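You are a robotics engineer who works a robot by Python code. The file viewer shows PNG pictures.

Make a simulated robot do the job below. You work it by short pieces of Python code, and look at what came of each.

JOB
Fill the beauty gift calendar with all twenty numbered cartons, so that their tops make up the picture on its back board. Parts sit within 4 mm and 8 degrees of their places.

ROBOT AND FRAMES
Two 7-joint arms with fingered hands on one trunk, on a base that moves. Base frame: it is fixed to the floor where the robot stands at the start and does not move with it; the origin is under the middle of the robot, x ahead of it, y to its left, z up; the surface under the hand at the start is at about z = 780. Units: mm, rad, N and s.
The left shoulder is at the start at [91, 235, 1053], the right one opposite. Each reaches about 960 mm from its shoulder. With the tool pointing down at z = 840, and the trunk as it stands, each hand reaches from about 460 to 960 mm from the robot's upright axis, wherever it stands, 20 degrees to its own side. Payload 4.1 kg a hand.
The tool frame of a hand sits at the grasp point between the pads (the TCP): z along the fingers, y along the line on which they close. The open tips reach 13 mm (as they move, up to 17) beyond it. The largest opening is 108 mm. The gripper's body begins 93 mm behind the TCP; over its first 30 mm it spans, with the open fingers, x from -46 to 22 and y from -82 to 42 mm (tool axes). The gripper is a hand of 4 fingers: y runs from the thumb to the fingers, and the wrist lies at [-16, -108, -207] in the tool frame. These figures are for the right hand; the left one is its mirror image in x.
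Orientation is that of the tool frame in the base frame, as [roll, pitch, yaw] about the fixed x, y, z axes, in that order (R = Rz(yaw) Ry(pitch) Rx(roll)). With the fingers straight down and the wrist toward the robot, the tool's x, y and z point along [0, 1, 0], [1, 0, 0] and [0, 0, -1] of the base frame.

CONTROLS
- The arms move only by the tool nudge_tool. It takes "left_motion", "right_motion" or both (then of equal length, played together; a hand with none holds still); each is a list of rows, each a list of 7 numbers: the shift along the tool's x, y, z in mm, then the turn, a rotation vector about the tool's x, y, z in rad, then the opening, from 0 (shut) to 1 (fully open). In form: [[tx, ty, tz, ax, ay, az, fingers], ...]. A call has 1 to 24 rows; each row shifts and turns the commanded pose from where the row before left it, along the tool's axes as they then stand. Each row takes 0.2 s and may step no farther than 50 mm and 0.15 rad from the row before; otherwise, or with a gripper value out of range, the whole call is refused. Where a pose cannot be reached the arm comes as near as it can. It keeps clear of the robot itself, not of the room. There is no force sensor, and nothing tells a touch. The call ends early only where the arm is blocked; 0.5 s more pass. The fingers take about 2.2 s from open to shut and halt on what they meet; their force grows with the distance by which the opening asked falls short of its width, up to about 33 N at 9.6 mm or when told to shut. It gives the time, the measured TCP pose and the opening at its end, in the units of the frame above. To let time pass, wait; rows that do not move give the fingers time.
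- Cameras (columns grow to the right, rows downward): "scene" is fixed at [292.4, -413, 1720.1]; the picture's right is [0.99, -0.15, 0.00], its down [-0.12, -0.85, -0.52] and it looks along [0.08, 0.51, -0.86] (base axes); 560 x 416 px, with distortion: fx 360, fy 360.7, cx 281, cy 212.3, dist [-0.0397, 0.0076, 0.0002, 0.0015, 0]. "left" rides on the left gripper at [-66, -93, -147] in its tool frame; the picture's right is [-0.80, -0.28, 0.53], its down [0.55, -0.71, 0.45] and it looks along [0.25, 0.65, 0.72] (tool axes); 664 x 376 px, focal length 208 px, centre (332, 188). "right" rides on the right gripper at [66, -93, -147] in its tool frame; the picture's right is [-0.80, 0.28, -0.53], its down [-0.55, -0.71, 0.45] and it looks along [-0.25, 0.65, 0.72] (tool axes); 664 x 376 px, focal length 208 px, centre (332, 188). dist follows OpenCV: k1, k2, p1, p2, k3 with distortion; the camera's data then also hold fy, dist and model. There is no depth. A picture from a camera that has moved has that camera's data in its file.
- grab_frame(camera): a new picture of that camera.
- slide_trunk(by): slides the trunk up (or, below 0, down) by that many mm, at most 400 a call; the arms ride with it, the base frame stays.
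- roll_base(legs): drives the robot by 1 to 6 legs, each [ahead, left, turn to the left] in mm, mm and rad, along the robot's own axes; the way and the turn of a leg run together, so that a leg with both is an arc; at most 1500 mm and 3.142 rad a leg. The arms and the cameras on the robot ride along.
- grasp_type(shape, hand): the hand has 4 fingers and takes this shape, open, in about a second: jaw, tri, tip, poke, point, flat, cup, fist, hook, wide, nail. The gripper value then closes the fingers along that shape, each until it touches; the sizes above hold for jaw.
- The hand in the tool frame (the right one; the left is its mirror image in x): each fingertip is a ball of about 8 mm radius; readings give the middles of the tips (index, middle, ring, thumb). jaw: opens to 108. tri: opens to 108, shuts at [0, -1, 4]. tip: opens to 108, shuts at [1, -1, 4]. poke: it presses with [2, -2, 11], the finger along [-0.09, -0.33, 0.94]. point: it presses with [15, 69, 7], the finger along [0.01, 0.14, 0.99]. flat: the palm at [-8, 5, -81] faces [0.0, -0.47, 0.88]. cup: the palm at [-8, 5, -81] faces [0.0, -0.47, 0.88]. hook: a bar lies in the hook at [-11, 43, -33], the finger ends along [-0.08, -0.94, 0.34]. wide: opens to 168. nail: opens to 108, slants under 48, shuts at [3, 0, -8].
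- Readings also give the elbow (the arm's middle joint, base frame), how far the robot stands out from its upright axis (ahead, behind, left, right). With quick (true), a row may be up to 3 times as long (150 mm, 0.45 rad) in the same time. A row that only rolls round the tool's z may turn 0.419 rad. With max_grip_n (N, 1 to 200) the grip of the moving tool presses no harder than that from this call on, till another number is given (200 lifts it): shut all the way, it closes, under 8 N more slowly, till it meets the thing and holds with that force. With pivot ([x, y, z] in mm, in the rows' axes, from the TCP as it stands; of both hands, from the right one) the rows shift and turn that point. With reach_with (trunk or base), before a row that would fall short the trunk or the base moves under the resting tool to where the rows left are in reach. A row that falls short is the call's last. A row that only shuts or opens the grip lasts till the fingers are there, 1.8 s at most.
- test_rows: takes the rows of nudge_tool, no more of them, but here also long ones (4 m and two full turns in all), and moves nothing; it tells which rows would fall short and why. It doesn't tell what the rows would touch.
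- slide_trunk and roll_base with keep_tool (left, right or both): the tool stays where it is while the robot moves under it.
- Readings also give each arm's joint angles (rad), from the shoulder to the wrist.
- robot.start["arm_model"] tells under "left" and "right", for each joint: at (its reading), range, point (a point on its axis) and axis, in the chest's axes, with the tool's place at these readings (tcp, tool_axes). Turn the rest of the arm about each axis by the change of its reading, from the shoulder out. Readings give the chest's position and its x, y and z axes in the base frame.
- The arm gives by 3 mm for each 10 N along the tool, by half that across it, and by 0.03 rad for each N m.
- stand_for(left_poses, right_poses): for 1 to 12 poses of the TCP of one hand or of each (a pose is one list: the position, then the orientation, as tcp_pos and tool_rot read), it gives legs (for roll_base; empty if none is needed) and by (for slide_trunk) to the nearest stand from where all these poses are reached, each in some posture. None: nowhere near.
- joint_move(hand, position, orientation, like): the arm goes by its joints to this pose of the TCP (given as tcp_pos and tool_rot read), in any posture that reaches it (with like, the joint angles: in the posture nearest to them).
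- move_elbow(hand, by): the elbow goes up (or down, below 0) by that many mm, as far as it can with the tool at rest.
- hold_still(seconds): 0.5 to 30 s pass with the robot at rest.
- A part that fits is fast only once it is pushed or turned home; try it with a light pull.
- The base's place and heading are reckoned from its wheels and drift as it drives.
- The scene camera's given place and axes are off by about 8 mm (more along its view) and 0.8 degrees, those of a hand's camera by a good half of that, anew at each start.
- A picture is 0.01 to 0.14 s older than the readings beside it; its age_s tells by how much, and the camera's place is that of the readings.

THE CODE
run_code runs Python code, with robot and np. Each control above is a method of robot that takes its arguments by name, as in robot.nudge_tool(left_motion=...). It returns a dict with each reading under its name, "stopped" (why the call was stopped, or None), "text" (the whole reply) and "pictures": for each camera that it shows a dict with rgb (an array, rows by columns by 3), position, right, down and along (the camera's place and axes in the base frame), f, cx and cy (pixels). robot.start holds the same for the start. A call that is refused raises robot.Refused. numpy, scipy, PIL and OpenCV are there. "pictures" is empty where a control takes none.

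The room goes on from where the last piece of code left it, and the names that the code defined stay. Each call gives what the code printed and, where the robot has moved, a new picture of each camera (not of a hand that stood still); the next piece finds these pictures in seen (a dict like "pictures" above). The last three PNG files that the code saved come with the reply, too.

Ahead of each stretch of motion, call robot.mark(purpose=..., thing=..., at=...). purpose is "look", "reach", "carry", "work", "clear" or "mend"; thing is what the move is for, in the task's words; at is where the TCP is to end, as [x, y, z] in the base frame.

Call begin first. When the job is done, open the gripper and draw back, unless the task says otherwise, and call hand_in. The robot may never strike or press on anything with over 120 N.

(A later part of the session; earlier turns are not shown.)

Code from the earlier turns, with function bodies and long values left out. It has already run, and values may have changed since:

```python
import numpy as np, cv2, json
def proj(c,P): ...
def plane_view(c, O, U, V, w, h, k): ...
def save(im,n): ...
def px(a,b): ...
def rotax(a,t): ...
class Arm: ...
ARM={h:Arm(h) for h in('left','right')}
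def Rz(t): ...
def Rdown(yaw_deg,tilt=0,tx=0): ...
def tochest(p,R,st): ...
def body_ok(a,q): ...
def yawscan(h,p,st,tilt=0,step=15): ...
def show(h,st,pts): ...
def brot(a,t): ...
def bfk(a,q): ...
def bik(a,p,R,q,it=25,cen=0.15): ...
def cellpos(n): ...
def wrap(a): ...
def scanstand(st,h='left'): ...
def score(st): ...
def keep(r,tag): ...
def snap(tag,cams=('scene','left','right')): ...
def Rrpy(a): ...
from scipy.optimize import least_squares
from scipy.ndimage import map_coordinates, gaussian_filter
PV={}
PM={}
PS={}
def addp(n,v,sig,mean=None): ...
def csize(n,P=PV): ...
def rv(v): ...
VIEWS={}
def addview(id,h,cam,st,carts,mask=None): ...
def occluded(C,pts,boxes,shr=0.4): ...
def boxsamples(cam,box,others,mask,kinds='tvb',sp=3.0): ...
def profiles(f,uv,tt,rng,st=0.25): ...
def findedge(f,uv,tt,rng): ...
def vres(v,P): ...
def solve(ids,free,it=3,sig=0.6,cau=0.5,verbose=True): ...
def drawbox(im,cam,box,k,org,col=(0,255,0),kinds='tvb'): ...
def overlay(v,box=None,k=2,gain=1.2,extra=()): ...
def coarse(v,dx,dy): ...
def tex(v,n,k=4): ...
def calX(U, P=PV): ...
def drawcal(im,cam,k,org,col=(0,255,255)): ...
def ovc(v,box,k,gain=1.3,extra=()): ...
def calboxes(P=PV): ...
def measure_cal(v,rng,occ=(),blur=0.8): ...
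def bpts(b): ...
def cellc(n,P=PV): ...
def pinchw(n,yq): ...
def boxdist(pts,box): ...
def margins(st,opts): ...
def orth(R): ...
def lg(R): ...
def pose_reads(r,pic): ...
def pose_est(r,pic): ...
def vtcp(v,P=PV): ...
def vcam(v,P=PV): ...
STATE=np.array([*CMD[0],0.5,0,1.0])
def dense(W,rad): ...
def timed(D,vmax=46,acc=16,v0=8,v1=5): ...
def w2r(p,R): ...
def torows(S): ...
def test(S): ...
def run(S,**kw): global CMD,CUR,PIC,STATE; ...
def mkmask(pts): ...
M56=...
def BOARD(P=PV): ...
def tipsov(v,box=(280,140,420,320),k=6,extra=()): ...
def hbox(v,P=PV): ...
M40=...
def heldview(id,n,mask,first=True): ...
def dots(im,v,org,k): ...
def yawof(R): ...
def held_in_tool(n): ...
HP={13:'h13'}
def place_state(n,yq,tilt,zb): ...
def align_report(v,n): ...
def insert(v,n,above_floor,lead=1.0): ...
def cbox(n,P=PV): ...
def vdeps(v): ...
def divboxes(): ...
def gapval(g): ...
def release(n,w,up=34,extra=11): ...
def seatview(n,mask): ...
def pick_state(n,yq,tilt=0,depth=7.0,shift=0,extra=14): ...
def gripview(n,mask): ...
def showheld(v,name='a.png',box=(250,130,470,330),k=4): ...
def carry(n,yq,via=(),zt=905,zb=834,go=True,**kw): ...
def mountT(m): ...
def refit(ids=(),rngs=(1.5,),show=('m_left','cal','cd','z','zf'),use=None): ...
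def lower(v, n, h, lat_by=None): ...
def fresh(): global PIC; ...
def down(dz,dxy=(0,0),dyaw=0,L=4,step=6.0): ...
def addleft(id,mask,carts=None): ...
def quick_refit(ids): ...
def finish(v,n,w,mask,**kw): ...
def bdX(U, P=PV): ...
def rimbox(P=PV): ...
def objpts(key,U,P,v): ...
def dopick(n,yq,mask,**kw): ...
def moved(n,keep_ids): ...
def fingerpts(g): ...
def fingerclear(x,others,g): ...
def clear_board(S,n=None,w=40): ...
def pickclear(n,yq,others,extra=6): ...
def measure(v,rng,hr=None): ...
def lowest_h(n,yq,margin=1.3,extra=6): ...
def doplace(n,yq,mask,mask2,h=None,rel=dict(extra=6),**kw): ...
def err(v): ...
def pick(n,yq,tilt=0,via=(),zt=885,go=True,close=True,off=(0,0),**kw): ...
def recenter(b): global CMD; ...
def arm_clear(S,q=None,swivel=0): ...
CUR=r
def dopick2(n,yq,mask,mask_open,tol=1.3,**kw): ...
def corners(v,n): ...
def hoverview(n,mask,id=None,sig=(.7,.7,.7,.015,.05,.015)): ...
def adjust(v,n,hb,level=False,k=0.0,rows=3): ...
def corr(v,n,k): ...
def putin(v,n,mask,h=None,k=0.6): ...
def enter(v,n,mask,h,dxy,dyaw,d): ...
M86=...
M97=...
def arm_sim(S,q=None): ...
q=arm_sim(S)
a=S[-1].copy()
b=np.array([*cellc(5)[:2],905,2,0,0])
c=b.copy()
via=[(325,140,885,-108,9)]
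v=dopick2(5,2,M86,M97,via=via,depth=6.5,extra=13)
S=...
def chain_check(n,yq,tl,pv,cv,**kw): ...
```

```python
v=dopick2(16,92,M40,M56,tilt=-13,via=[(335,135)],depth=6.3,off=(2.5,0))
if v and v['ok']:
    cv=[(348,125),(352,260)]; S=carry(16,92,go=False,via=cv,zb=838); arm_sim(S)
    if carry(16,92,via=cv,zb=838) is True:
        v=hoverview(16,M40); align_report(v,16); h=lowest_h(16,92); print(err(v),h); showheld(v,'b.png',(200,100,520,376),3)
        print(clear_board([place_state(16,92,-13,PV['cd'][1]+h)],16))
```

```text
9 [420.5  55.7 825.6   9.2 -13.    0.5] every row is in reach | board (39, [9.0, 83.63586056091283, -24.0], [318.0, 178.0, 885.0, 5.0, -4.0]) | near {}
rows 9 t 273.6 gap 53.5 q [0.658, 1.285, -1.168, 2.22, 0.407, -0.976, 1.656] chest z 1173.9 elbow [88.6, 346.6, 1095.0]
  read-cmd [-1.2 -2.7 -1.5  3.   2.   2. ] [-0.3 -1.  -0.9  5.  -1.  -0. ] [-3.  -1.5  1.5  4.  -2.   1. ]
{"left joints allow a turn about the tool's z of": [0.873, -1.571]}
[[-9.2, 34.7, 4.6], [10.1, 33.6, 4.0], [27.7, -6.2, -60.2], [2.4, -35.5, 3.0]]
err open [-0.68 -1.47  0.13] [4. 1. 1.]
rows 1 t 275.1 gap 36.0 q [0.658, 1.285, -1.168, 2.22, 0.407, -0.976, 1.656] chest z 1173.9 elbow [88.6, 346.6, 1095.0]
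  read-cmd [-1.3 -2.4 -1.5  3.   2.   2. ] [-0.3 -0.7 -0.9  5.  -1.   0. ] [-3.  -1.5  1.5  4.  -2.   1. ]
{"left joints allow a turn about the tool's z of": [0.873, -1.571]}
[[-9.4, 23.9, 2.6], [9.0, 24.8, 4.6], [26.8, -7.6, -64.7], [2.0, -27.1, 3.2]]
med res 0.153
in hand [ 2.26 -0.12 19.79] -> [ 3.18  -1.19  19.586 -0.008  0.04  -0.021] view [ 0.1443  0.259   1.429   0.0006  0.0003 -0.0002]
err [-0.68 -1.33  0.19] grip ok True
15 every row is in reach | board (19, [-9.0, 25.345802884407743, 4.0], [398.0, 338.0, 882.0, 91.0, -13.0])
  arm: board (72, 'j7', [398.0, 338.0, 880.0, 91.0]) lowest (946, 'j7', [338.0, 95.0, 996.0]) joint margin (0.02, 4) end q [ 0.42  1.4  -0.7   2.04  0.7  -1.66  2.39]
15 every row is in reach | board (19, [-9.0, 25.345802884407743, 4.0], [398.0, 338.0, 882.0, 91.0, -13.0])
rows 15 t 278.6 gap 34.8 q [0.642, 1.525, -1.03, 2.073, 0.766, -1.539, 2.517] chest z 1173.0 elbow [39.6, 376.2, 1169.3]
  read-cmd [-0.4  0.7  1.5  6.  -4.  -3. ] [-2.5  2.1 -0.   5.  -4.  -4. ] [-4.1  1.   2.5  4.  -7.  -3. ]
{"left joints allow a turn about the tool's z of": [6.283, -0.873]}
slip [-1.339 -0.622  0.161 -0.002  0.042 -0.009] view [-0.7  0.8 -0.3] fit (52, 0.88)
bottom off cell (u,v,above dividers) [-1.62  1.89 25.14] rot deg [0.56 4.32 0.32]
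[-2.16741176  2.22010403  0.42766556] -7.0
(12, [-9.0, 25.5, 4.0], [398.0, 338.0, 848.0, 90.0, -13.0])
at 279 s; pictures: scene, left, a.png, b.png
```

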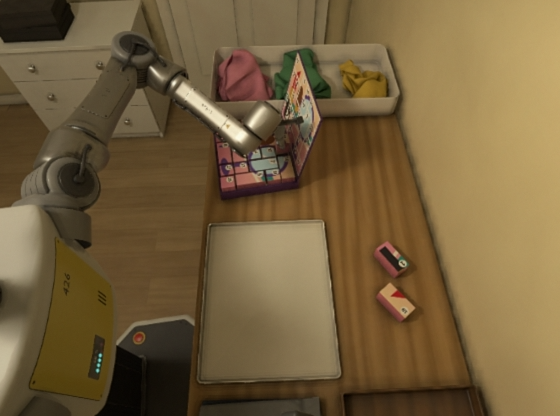

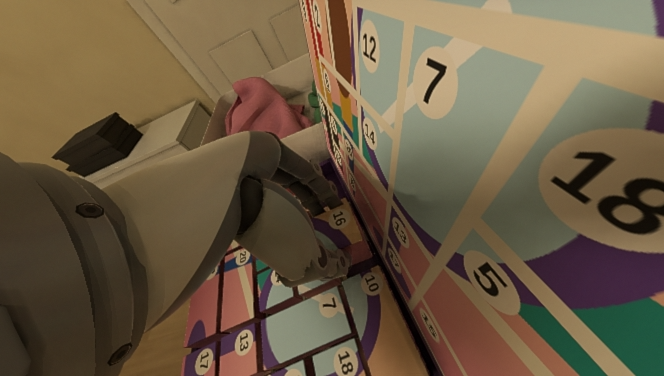

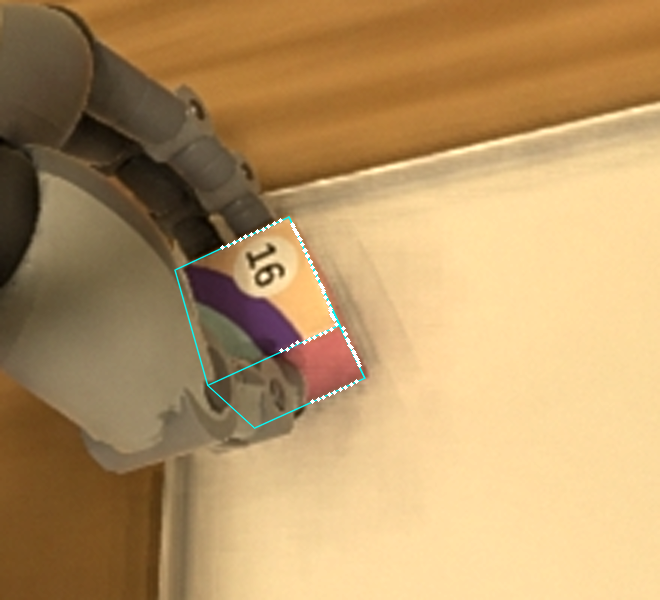

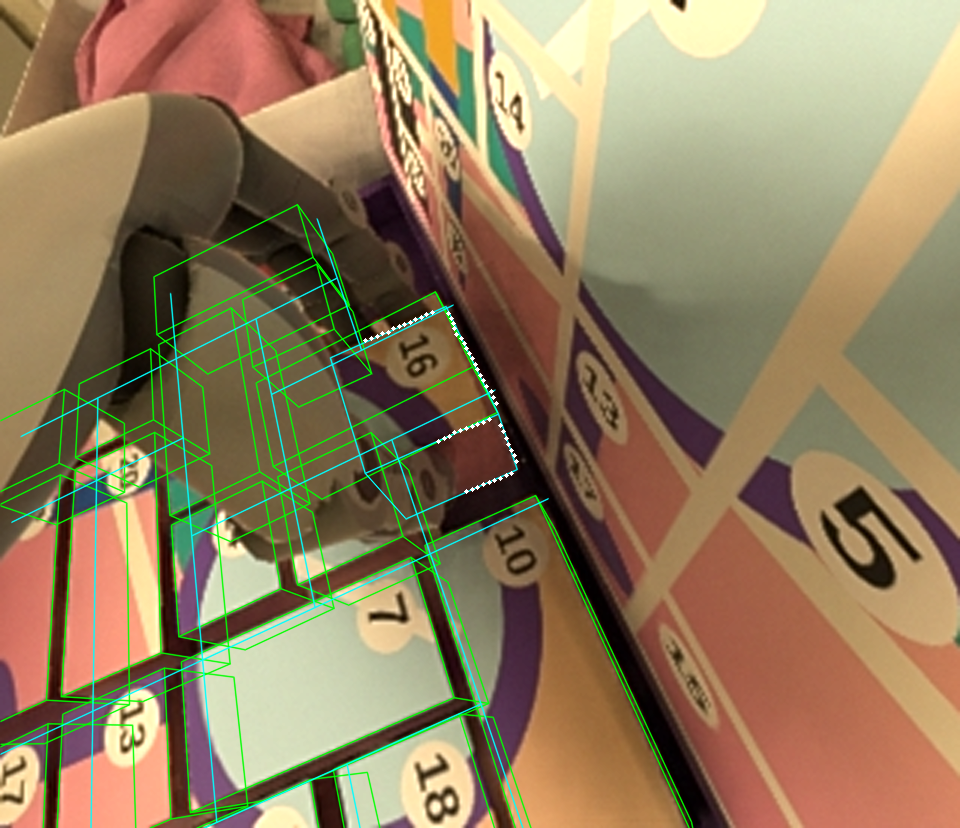

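```python
g=VIEWS['g16']; box=(310,185,385,270)
def big(w,gain): return np.clip(cv2.resize(w['cam']['rgb'][box[1]:box[3],box[0]:box[2]],None,fx=10,fy=10,interpolation=cv2.INTER_CUBIC)*gain,0,255).astype(np.uint8)
A=big(g,1.4);B=big(v,2.4); save(np.hstack([A,B]),'a.png')
A=A.copy();B=B.copy(); drawbox(A,vcam(g),hbox(g),10,np.array(box[:2]),(0,255,255)); drawbox(B,vcam(v),hbox(v),10,np.array(box[:2]),(0,255,255)); save(np.hstack([A,B]),'b.png')
```

```text
at 279 s; pictures: a.png, b.png
```

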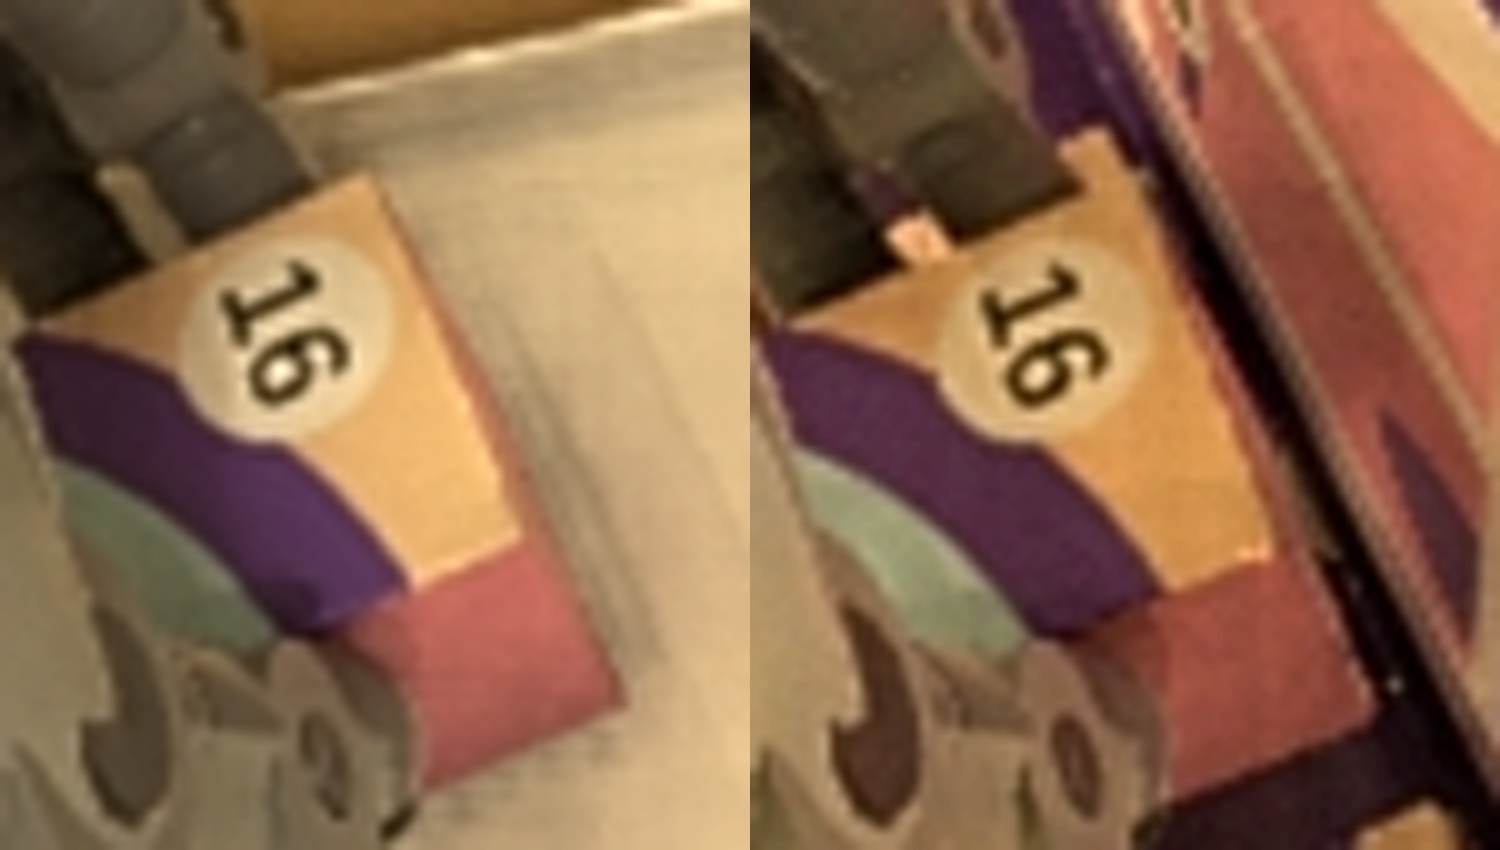

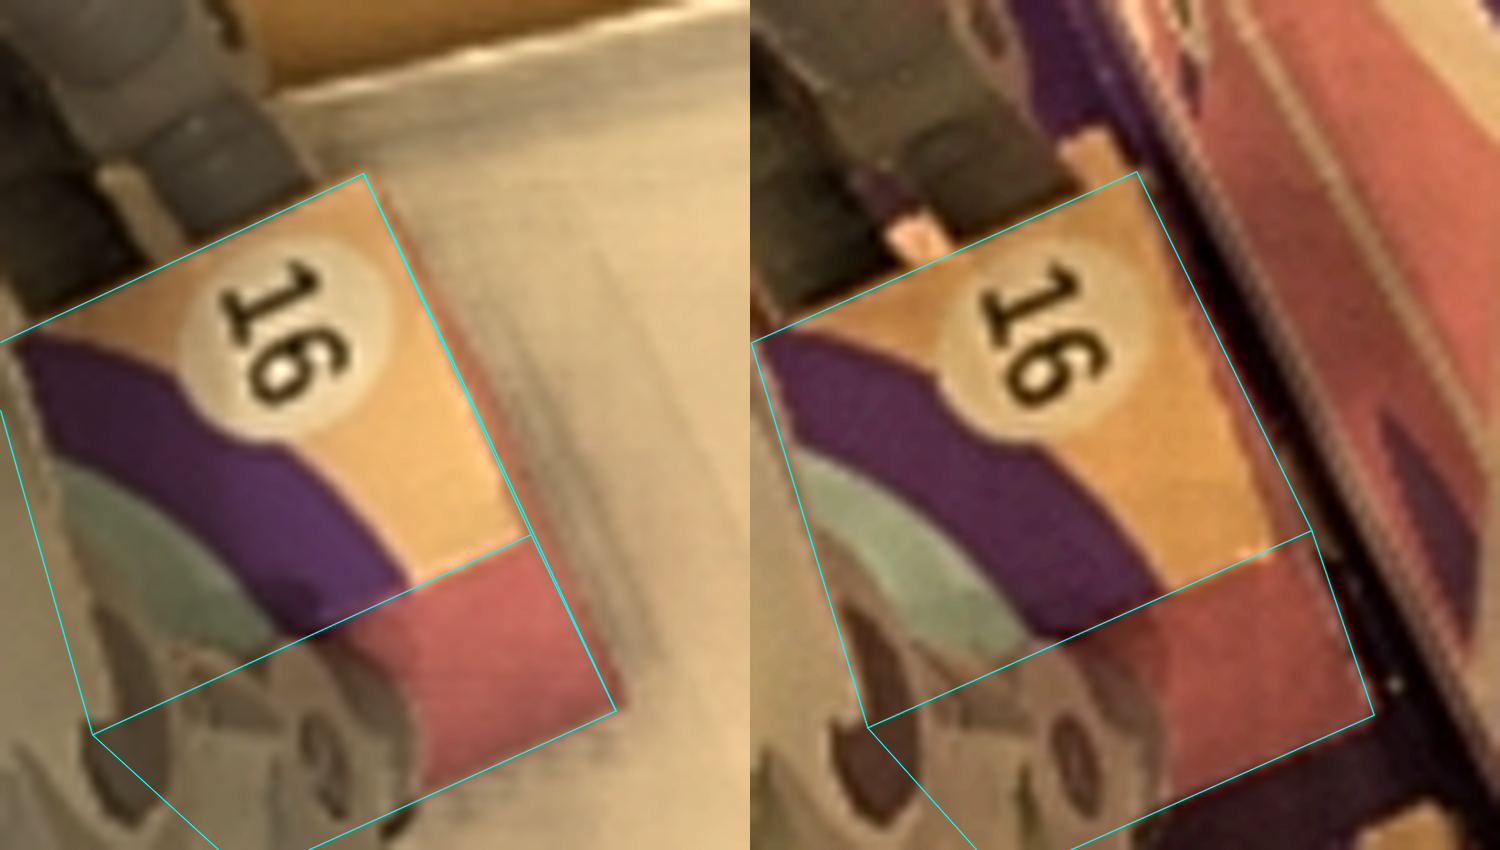

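```python
def cornerfit(v,obs,UU,mean,sig=(3,3,1,.02,.02,.04)):
    hp=v['hp']; PM[hp][:]=mean; PS[hp][:]=sig
    def f(x):
        PV[hp][:]=x; c,R,hs=hbox(v); return np.r_[(proj(vcam(v),c+(np.array(UU,float)*hs)@R.T)-obs).ravel()*4,(x-PM[hp])/PS[hp]]
    r=least_squares(f,PM[hp],x_scale=PS[hp]); PV[hp][:]=r.x; print('corner fit',r.x.round(3),(r.fun[:2*len(obs)]/4).round(1))
    for rng in(0.8,0.8): measure(v,1.5,rng); solve([v['id']],['v_'+v['id'],hp],it=2,cau=0.3,verbose=False)
    print('edge fit',PV[hp].round(3))
o=lambda P:(np.array(P)+.5)/10-.5+box[:2]
UU=[(1,-1,1),(1,-1,-1),(1,1,1)]
cornerfit(g,o([(522,540),(627,704),(366,173)]),UU,[2.26,-1,19.79,0,0,0],(3,3,.7,.008,.008,.04))
cornerfit(v,o([(527,553),(627,716),(372,178)]),UU,PV['h16'].copy(),(1,1,.7,.02,.02,.02))
align_report(v,16); corners(v,16)
A=big(g,1.4);B=big(v,2.4); drawbox(A,vcam(g),hbox(g),10,np.array(box[:2]),(0,255,255)); drawbox(B,vcam(v),hbox(v),10,np.array(box[:2]),(0,255,255)); save(np.hstack([A,B]),'b.png')
```

```text
corner fit [ 2.581 -0.89  20.186 -0.005 -0.004  0.005] [ 0.1 -0.1 -0.   0.2 -0.1 -0.2]
edge fit [ 2.014 -1.113 19.839 -0.001 -0.007  0.009]
corner fit [ 2.507 -1.737 19.911 -0.008  0.001  0.018] [-0. -0.  0. -0.  0.  0.]
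edge fit [ 1.84  -1.608 19.898  0.005  0.001  0.026]
bottom off cell (u,v,above dividers) [ 0.27  2.03 25.1 ] rot deg [ 0.43 -0.33 -3.02]
[ 1.  1. -1.] [21.1 20.8 25.4]
[1. 1. 1.] [20.9 20.5 69.4]
[ 1. -1. -1.] [ 19.  -18.8  25.1]
[ 1. -1.  1.] [ 18.8 -19.2  69.1]
[-1.  1. -1.] [-18.5  22.9  25.1]
[-1.  1.  1.] [-18.8  22.6  69.1]
[-1. -1. -1.] [-20.6 -16.7  24.8]
[-1. -1.  1.] [-20.9 -17.1  68.8]
at 279 s; pictures: b.png
```

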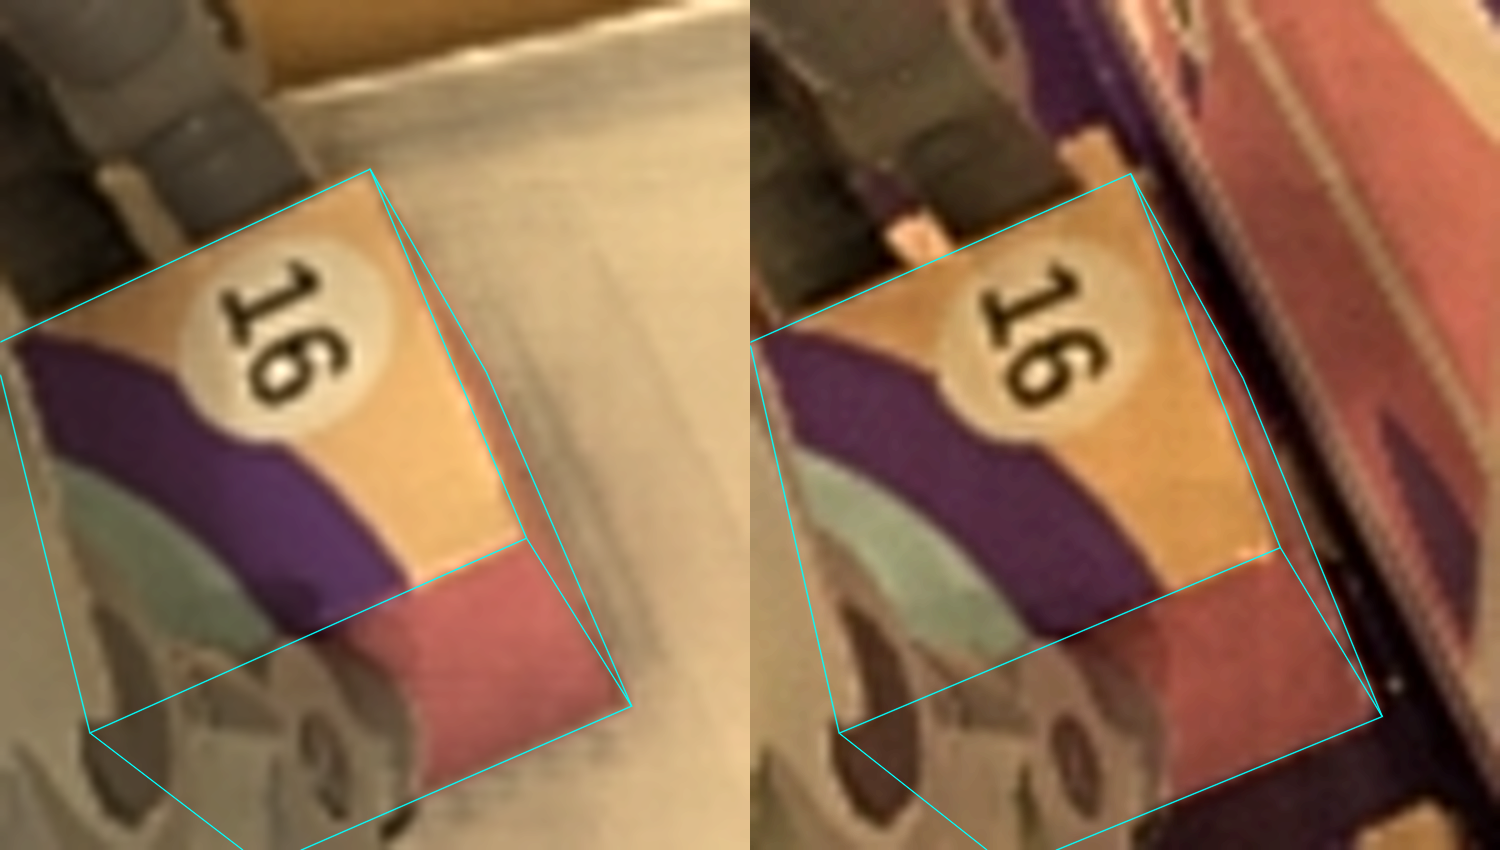

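```python
PV[HP[16]][:]=[2.25,-1.65,19.9,0,0,0.022]
REF=v
def slipcheck(ref,w):
    c,R,hs=hbox(ref); P=np.array([[1,1,1],[1,-1,1],[-1,-1,1],[-1,1,1]])*hs*[.88,.88,1]; uv=proj(vcam(ref),c+P@R.T)
    m=np.zeros((376,664),np.uint8); cv2.fillPoly(m,[uv.round().astype(np.int32)],1); m[ref['mask']]=0
    f=lambda x:np.log(x['cam']['rgb'][...,1].astype(np.float32)+8); W=np.eye(2,3,dtype=np.float32)
    a=f(ref);b=f(w); a-=cv2.GaussianBlur(a,(0,0),3); b-=cv2.GaussianBlur(b,(0,0),3); best=(-1,)
    for dx in np.arange(-4,4.1,.25):
        for dy in np.arange(-4,4.1,.25):
            ys,xs=np.nonzero(m); bb=map_coordinates(b,[ys+dy,xs+dx],order=1); best=max(best,(round(float(np.corrcoef(a[ys,xs],bb)[0,1]),2),dx,dy))
    return best
def fixedview(n,mask,id):
    w=heldview(id,n,mask,first=False); w['hp']=HP[n]; w['held']=n
    for rng in(2,1.5):
        measure(w,rng,0.8); w['M']=[m for m in w['M'] if m[0][0]!='h']; solve([id],['v_'+id],it=2,cau=rng/3,verbose=False)
    sc=slipcheck(REF,w); w['fit']=(99,1.0 if max(abs(sc[1]),abs(sc[2]))<=0.75 and sc[0]>0.6 else 0.0); print('slip px',sc,'view',PV['v_'+id][:3].round(1)); return w
d,rr,e,dxy,dyaw=corr(v,16,0.35); print(e,dxy,dyaw)
down(d[2]-4.0,dxy,dyaw,L=6,step=5.0)
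v=fixedview(16,M40,'p16'); d,rr,e,dxy,dyaw=corr(v,16,0.15); print(e,dxy,dyaw); showheld(v,'a.png',(270,150,430,320),5)
```

```text
bottom off cell (u,v,above dividers) [-0.1   2.08 25.  ] rot deg [ 0.64 -0.39 -2.71]
[-2.03942407  2.27279634  0.59210356] [-0.64910245 -1.36527237] 2.7120992934171984
rows 5 t 280.3 gap 34.8 q [0.63, 1.475, -1.038, 2.04, 0.75, -1.569, 2.564] chest z 1173.0 elbow [46.7, 376.0, 1153.9]
  read-cmd [ 0.   0.4  1.4  3.  -2.  -0. ] [-0.9  2.3  0.4  3.  -1.  -1. ] [-2.5  0.6  3.3  4.  -7.   1. ]
{"left joints allow a turn about the tool's z of": [6.283, -0.698]}
slip px (0.99, np.float64(0.0), np.float64(0.0)) view [-0.7  0.3 -0.4]
bottom off cell (u,v,above dividers) [0.23 0.23 3.95] rot deg [ 0.53 -0.26  0.24]
[-1.04838557  1.7475441   0.54707545] [-0.36336613  0.07245497] -0.2431604040290898
at 280 s; pictures: scene, left, a.png
```

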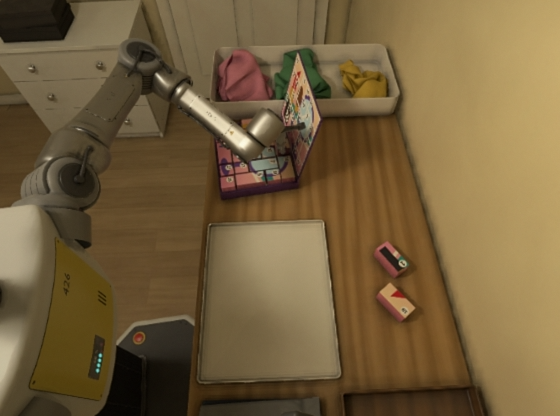

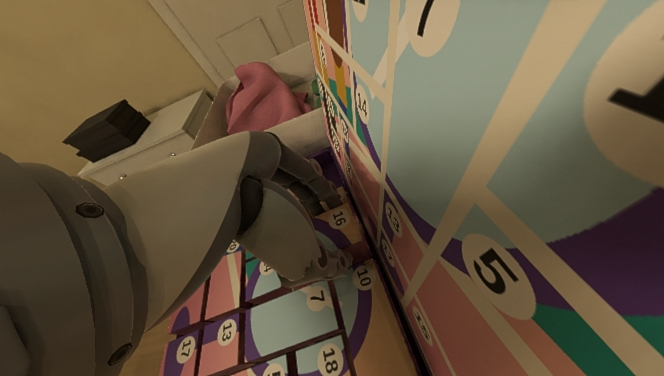

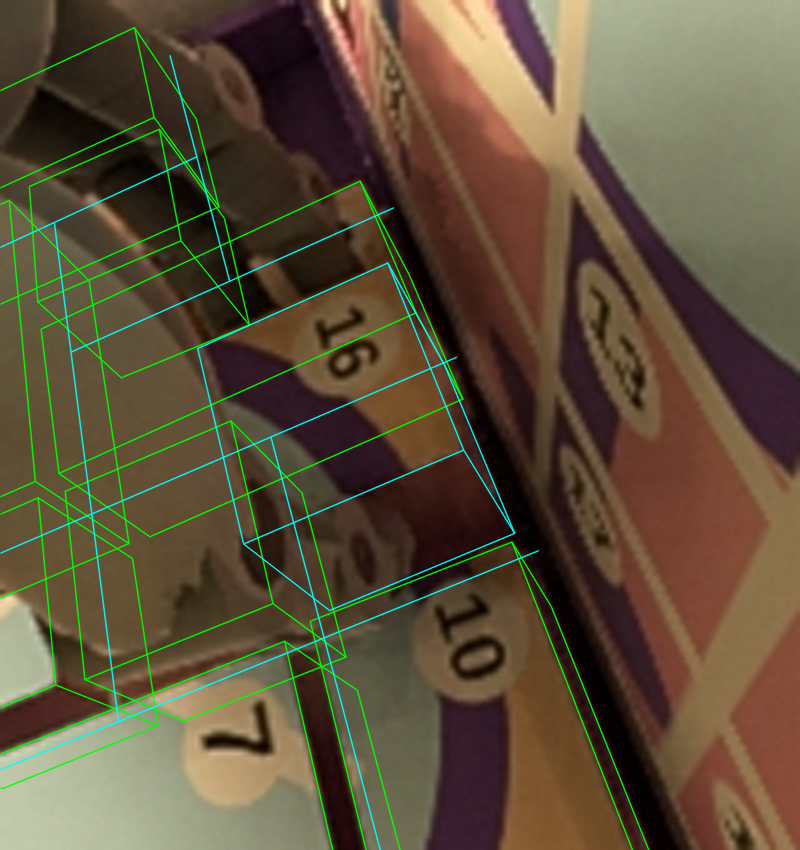

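```python
def enter_fixed(v,n,mask,h,dxy,dyaw,d):
    dz=d[2]-h; zz=[1.2,3.5,6.5]
    while zz[-1]<dz-6: zz.append(zz[-1]+5)
    zz=[z for z in zz if z<dz-1.5]+[dz]; q=Rz(PV['cal'][2])@[*dxy,0]; S=[]
    for z in zz: x=STATE.copy(); x[:2]+=q[:2]; x[3]+=dyaw; x[2]-=z; S.append(x)
    t=test(S); assert t.startswith('every'),t; run(S)
    v=fixedview(n,mask,'i%d'%n); d,rr=align_report(v,n)
    v['ok']=d[2]-h<2.8 and d[2]<-4 and np.abs(d[:2]).max()<2.0 and v['fit'][1]>0.75; print('err',err(v).round(2),'ok',v['ok']); return v
h=lowest_h(16,92,margin=0.8); print(h)
v2=enter_fixed(v,16,M40,h,dxy,dyaw,d)
print(finish(v2,16,40,M56,extra=6,up=20))
```

```text
-8.0
rows 4 t 281.7 gap 34.9 q [0.614, 1.454, -1.061, 2.018, 0.721, -1.546, 2.578] chest z 1180.3 elbow [52.1, 374.8, 1151.8]
  read-cmd [-0.7  1.7  0.9  3.  -2.   4. ] [-1.   3.   0.6  4.  -2.   5. ] [-2.9  0.3  3.5  3.  -5.   5. ]
{"left joints allow a turn about the tool's z of": [6.283, -0.698]}
slip px (0.98, np.float64(0.0), np.float64(0.0)) view [-1.2  0.4 -0. ]
bottom off cell (u,v,above dividers) [-1.08  1.34 -7.85] rot deg [ 0.55 -0.25  0.27]
err [-2.08  2.71  0.7 ] ok True
rows 3 t 284.2 gap 46.7 q [0.628, 1.482, -1.037, 2.051, 0.754, -1.573, 2.567] chest z 1180.2 elbow [45.2, 375.0, 1164.6]
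  read-cmd [-2.5  0.5  1.9  3.  -2.   4. ] [-3.4  0.5  0.9  5.  -1.   6. ] [-4.6 -0.7  3.8  4.  -4.   5. ]
{"left joints allow a turn about the tool's z of": [6.283, -0.698]}
med res 0.15
seat 16 off [-0.8  0.8] yaw -1.2 dz -0.0 +- 1.2
True
at 284 s; pictures: scene, left, b.png, c.png
```

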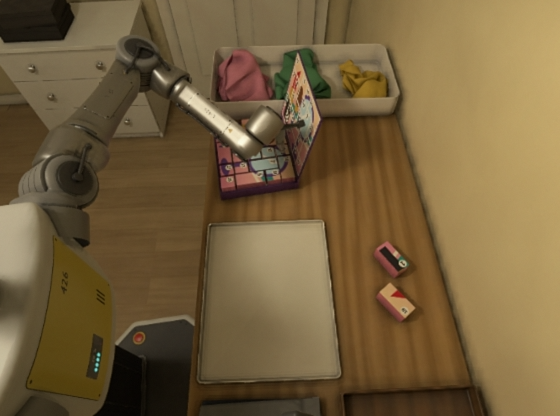

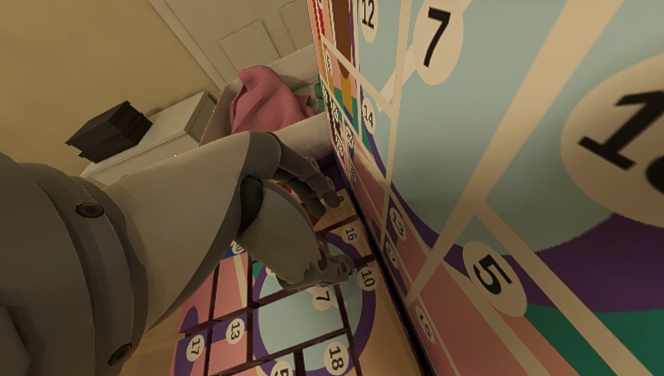

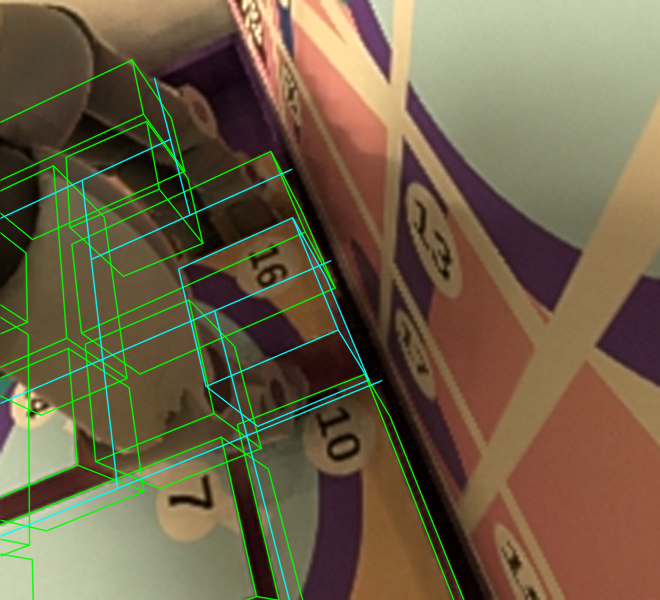

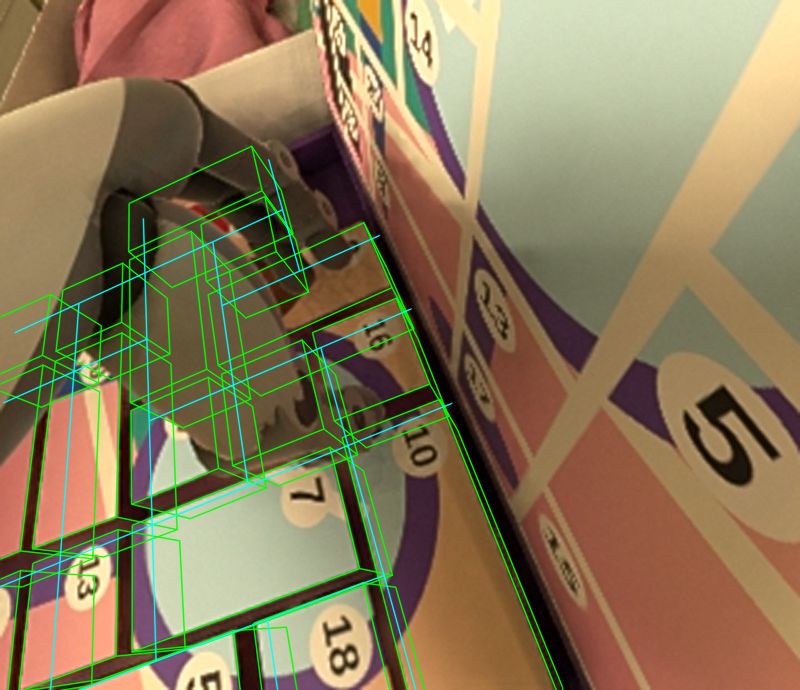

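```python
refit(['a16','o16','p16','i16','s16'],show=('stA','cal','zf'))
pv=[(345,130)]
chain_check(19,92,-13,pv,[(355,70),(345,330)],depth=6.5,extra=13,off=(2.5,0))
v=dopick2(19,92,M86,M97,tilt=-13,via=pv,depth=6.5,extra=13,off=(2.5,0))
box=(295,170,400,310)
def big(w,gain,k=7): return np.clip(cv2.resize(w['cam']['rgb'][box[1]:box[3],box[0]:box[2]],None,fx=k,fy=k,interpolation=cv2.INTER_CUBIC)*gain,0,255).astype(np.uint8)
if v:
    A=big(v,1.4);B=A.copy(); drawbox(B,vcam(v),hbox(v),7,np.array(box[:2]),(0,255,255)); save(np.hstack([A,B]),'a.png')
```

```text
med res 0.153
stA [-2.0963  1.2932  0.0011] [0.1451 0.1568 0.0003]
cal [305.8526 356.3528   0.0338] [0.1121 0.1085 0.0004]
zf [788.7437] [0.652]
23 [ 617.6 -185.5  821.8  -59.6  -13.     0.9] every row is in reach | board (16, [-66.0, -93.0, -147.0], [397.0, 336.0, 867.0, 93.0, -13.0]) | near {}
  arm: board (75, 'j7', [395.0, 329.0, 879.0, 91.0]) lowest (927, 'j7', [625.0, -94.0, 977.0]) joint margin (0.05, 4) end q [ 1.27  0.48 -1.24  0.95  1.9  -0.91 -0.49]
  carry 24 (10, [-9.0, 48.357912548863894, 4.0], [395.0, 451.0, 840.0, 92.0, -13.0])
  arm: board (61, 'j7', [395.0, 451.0, 838.0, 92.0]) lowest (943, 'j7', [625.0, -94.0, 993.0]) joint margin (0.04, 4) end q [ 0.79  1.58 -1.4   1.78  0.78 -1.15  2.47]
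   every row is in reach
23 [ 617.6 -185.5  821.8  -59.6  -13.     0.9] every row is in reach | board (16, [-66.0, -93.0, -147.0], [397.0, 336.0, 867.0, 93.0, -13.0]) | near {}
rows 23 t 289.9 gap 101.0 q [1.264, 0.487, -1.211, 0.979, 1.854, -0.92, -0.45] chest z 1174.5 elbow [311.7, 76.5, 1105.0]
  read-cmd [-0.1 -0.9 -0.3  7.   1.  -2. ] [ 0.9 -0.1 -0.3  6.  -1.  -0. ] [-2.3 -1.   3.   4.  -3.  -0. ]
{"left joints allow a turn about the tool's z of": [0.175, -2.094]}
[[-9.8, 57.8, 5.4], [9.2, 58.0, 4.8], [26.4, -7.5, -60.0], [7.3, -58.4, 3.8]]
err open [ 1.06 -0.58 -0.22] [ 6.  0. -1.]
rows 1 t 291.2 gap 85.1 q [1.264, 0.487, -1.211, 0.979, 1.854, -0.922, -0.45] chest z 1174.5 elbow [311.7, 76.5, 1105.0]
  read-cmd [-0.3 -1.  -0.4  7.   1.  -2. ] [ 0.7 -0.2 -0.4  5.  -0.  -0. ] [-2.8 -0.7  2.8  5.  -1.  -1. ]
{"left joints allow a turn about the tool's z of": [0.175, -2.094]}
[[-9.3, 50.4, 4.9], [9.0, 49.6, 4.7], [26.4, -6.8, -62.9], [4.5, -47.6, 3.7]]
med res 0.121
in hand [ 0.76 -1.63 19.58] -> [ 0.919  1.477 19.363  0.002  0.043  0.004] view [ 0.3798  0.0709  0.2536  0.0001 -0.0001 -0.0002]
err [ 0.55 -0.53 -0.15] grip ok True
at 291 s; pictures: scene, left, a.png
```

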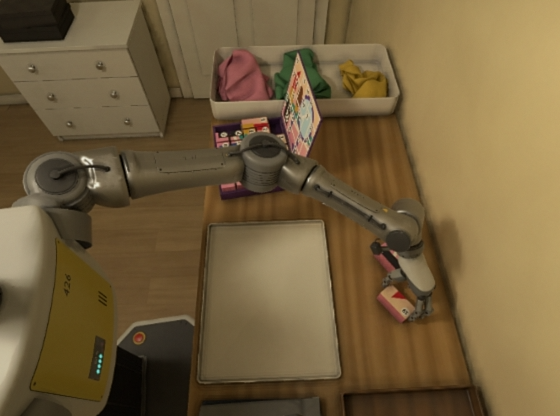

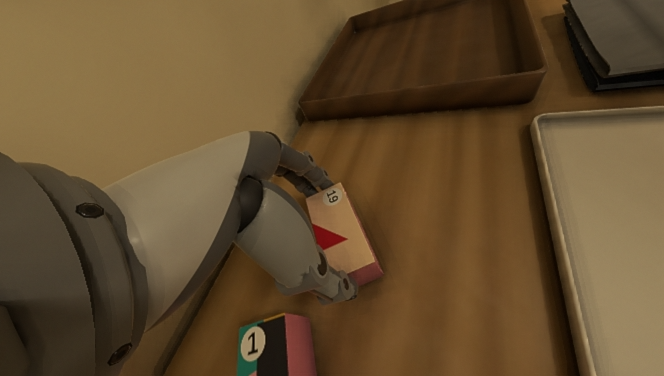

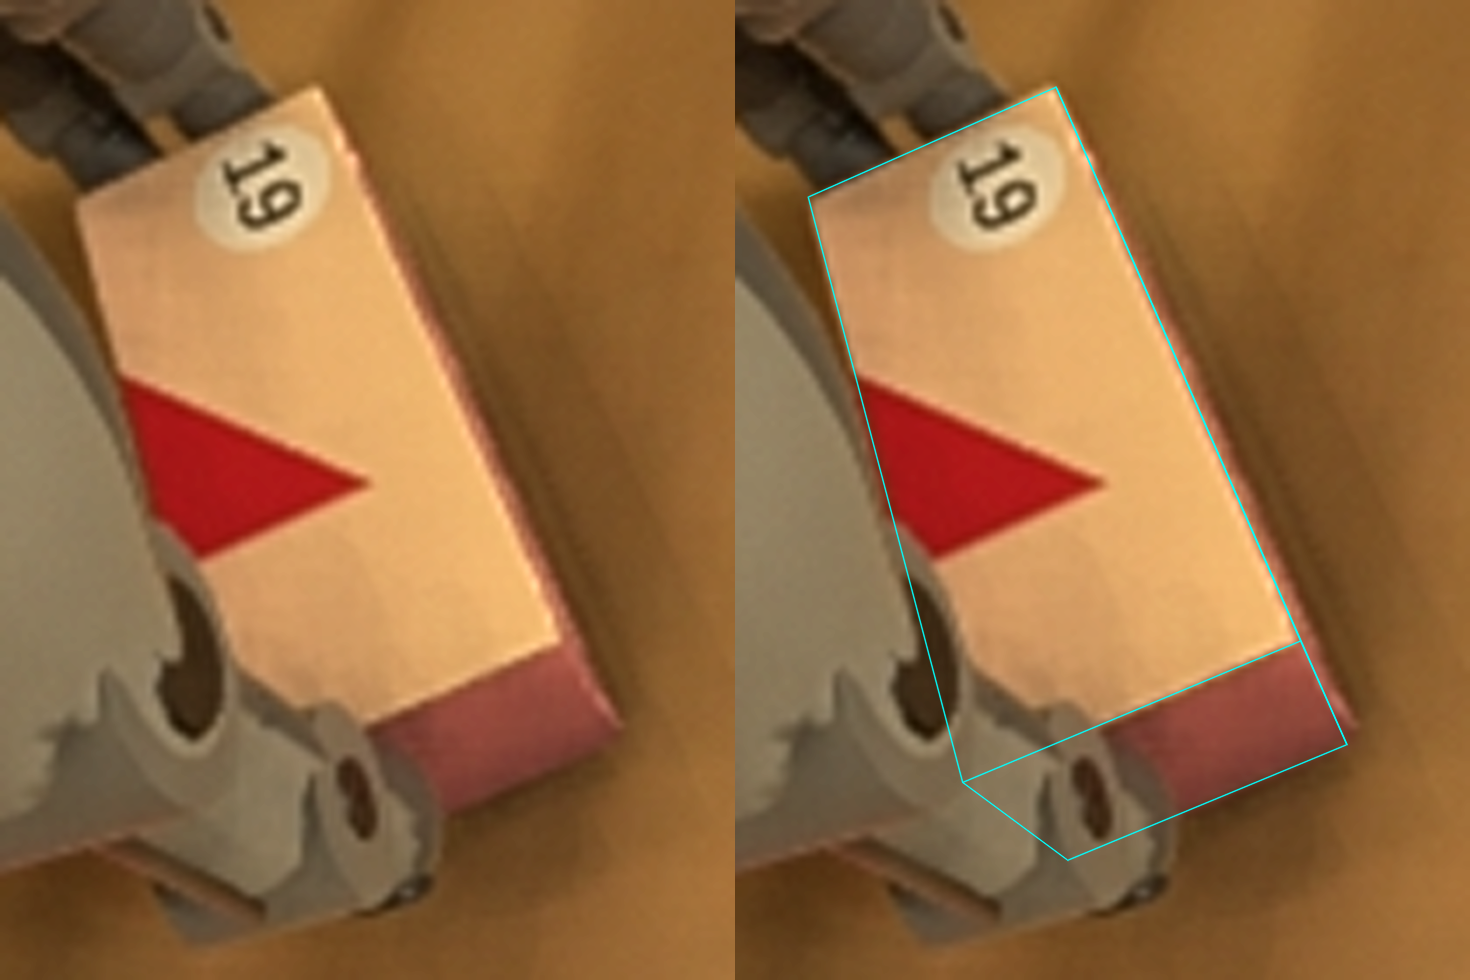

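```python
o=lambda P,k=7:(np.array(P)+.5)/k-.5+box[:2]
def cornerfit(v,obs,UU,mean,sig=(3,3,1,.02,.02,.04)):
    hp=v['hp']; PM[hp][:]=mean; PS[hp][:]=sig
    def f(x):
        PV[hp][:]=x; c,R,hs=hbox(v); return np.r_[(proj(vcam(v),c+(np.array(UU,float)*hs)@R.T)-obs).ravel()*4,(x-PM[hp])/PS[hp]]
    r=least_squares(f,PM[hp],x_scale=PS[hp]); PV[hp][:]=r.x; print('corner fit',r.x.round(3),(r.fun[:2*len(obs)]/4).round(1))
UU=[(1,1,1),(-1,1,1),(1,-1,1),(1,-1,-1)]
cornerfit(v,o([(320,86),(74,203),(562,640),(625,728)]),UU,[0.76,1.2,19.58,0,0,0],(1,3,.7,.01,.01,.04)); g=v
cv=[(355,70),(345,330)]
if carry(19,92,via=cv,zb=838) is True:
    REF=g; v=fixedview(19,M86,'o19'); align_report(v,19); print(err(v),lowest_h(19,92,0.8,8))
    A=big(v,2.4);B=A.copy(); drawbox(B,vcam(v),hbox(v),7,np.array(box[:2]),(0,255,255)); save(np.hstack([A,B]),'a.png')
    save(ovc(v,(170,60,560,376),2.5,1.8,[hbox(v)]),'b.png'); print([(m[0][:2],int((m[4]>.3).sum())) for m in v['M']])
```

```text
corner fit [ 0.32   2.208 20.875 -0.01  -0.011  0.006] [-0.4 -0.2  0.2 -0.1  0.2 -0.2 -0.1  0.5]
23 every row is in reach | board (24, [-9.0, 48.357912548863894, 4.0], [390.0, 449.0, 884.0, 92.0, -13.0])
rows 23 t 296.3 gap 82.2 q [0.723, 1.658, -1.218, 1.864, 0.834, -1.236, 2.396] chest z 1175.0 elbow [15.6, 383.0, 1214.2]
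  read-cmd [-2.9  2.5  2.   1.  -0.  -1. ] [-2.9  4.4  0.9  3.  -1.  -0. ] [-4.3  3.1  5.3  1.  -5.   0. ]
{"left joints allow a turn about the tool's z of": [1.222, -1.222]}
slip px (0.96, np.float64(0.0), np.float64(0.5)) view [-0.2  0.1  0. ]
bottom off cell (u,v,above dividers) [-3.05  3.7  25.54] rot deg [ 1.05 -0.72 -0.07]
[-3.10497762  3.53828461  1.46456492] -10.5
[(('c', 109), 7), (('c', 108), 14), (('c', 111), 28), (('c', 103), 73), (('c', 102), 5), (('c', 112), 3), (('c', 104), 33), (('c', 106), 55), (('c', 120), 26), (('c', 116), 27), (('b', 0), 82), (('r', 0), 7)]
at 296 s; pictures: scene, left, a.png, b.png
```

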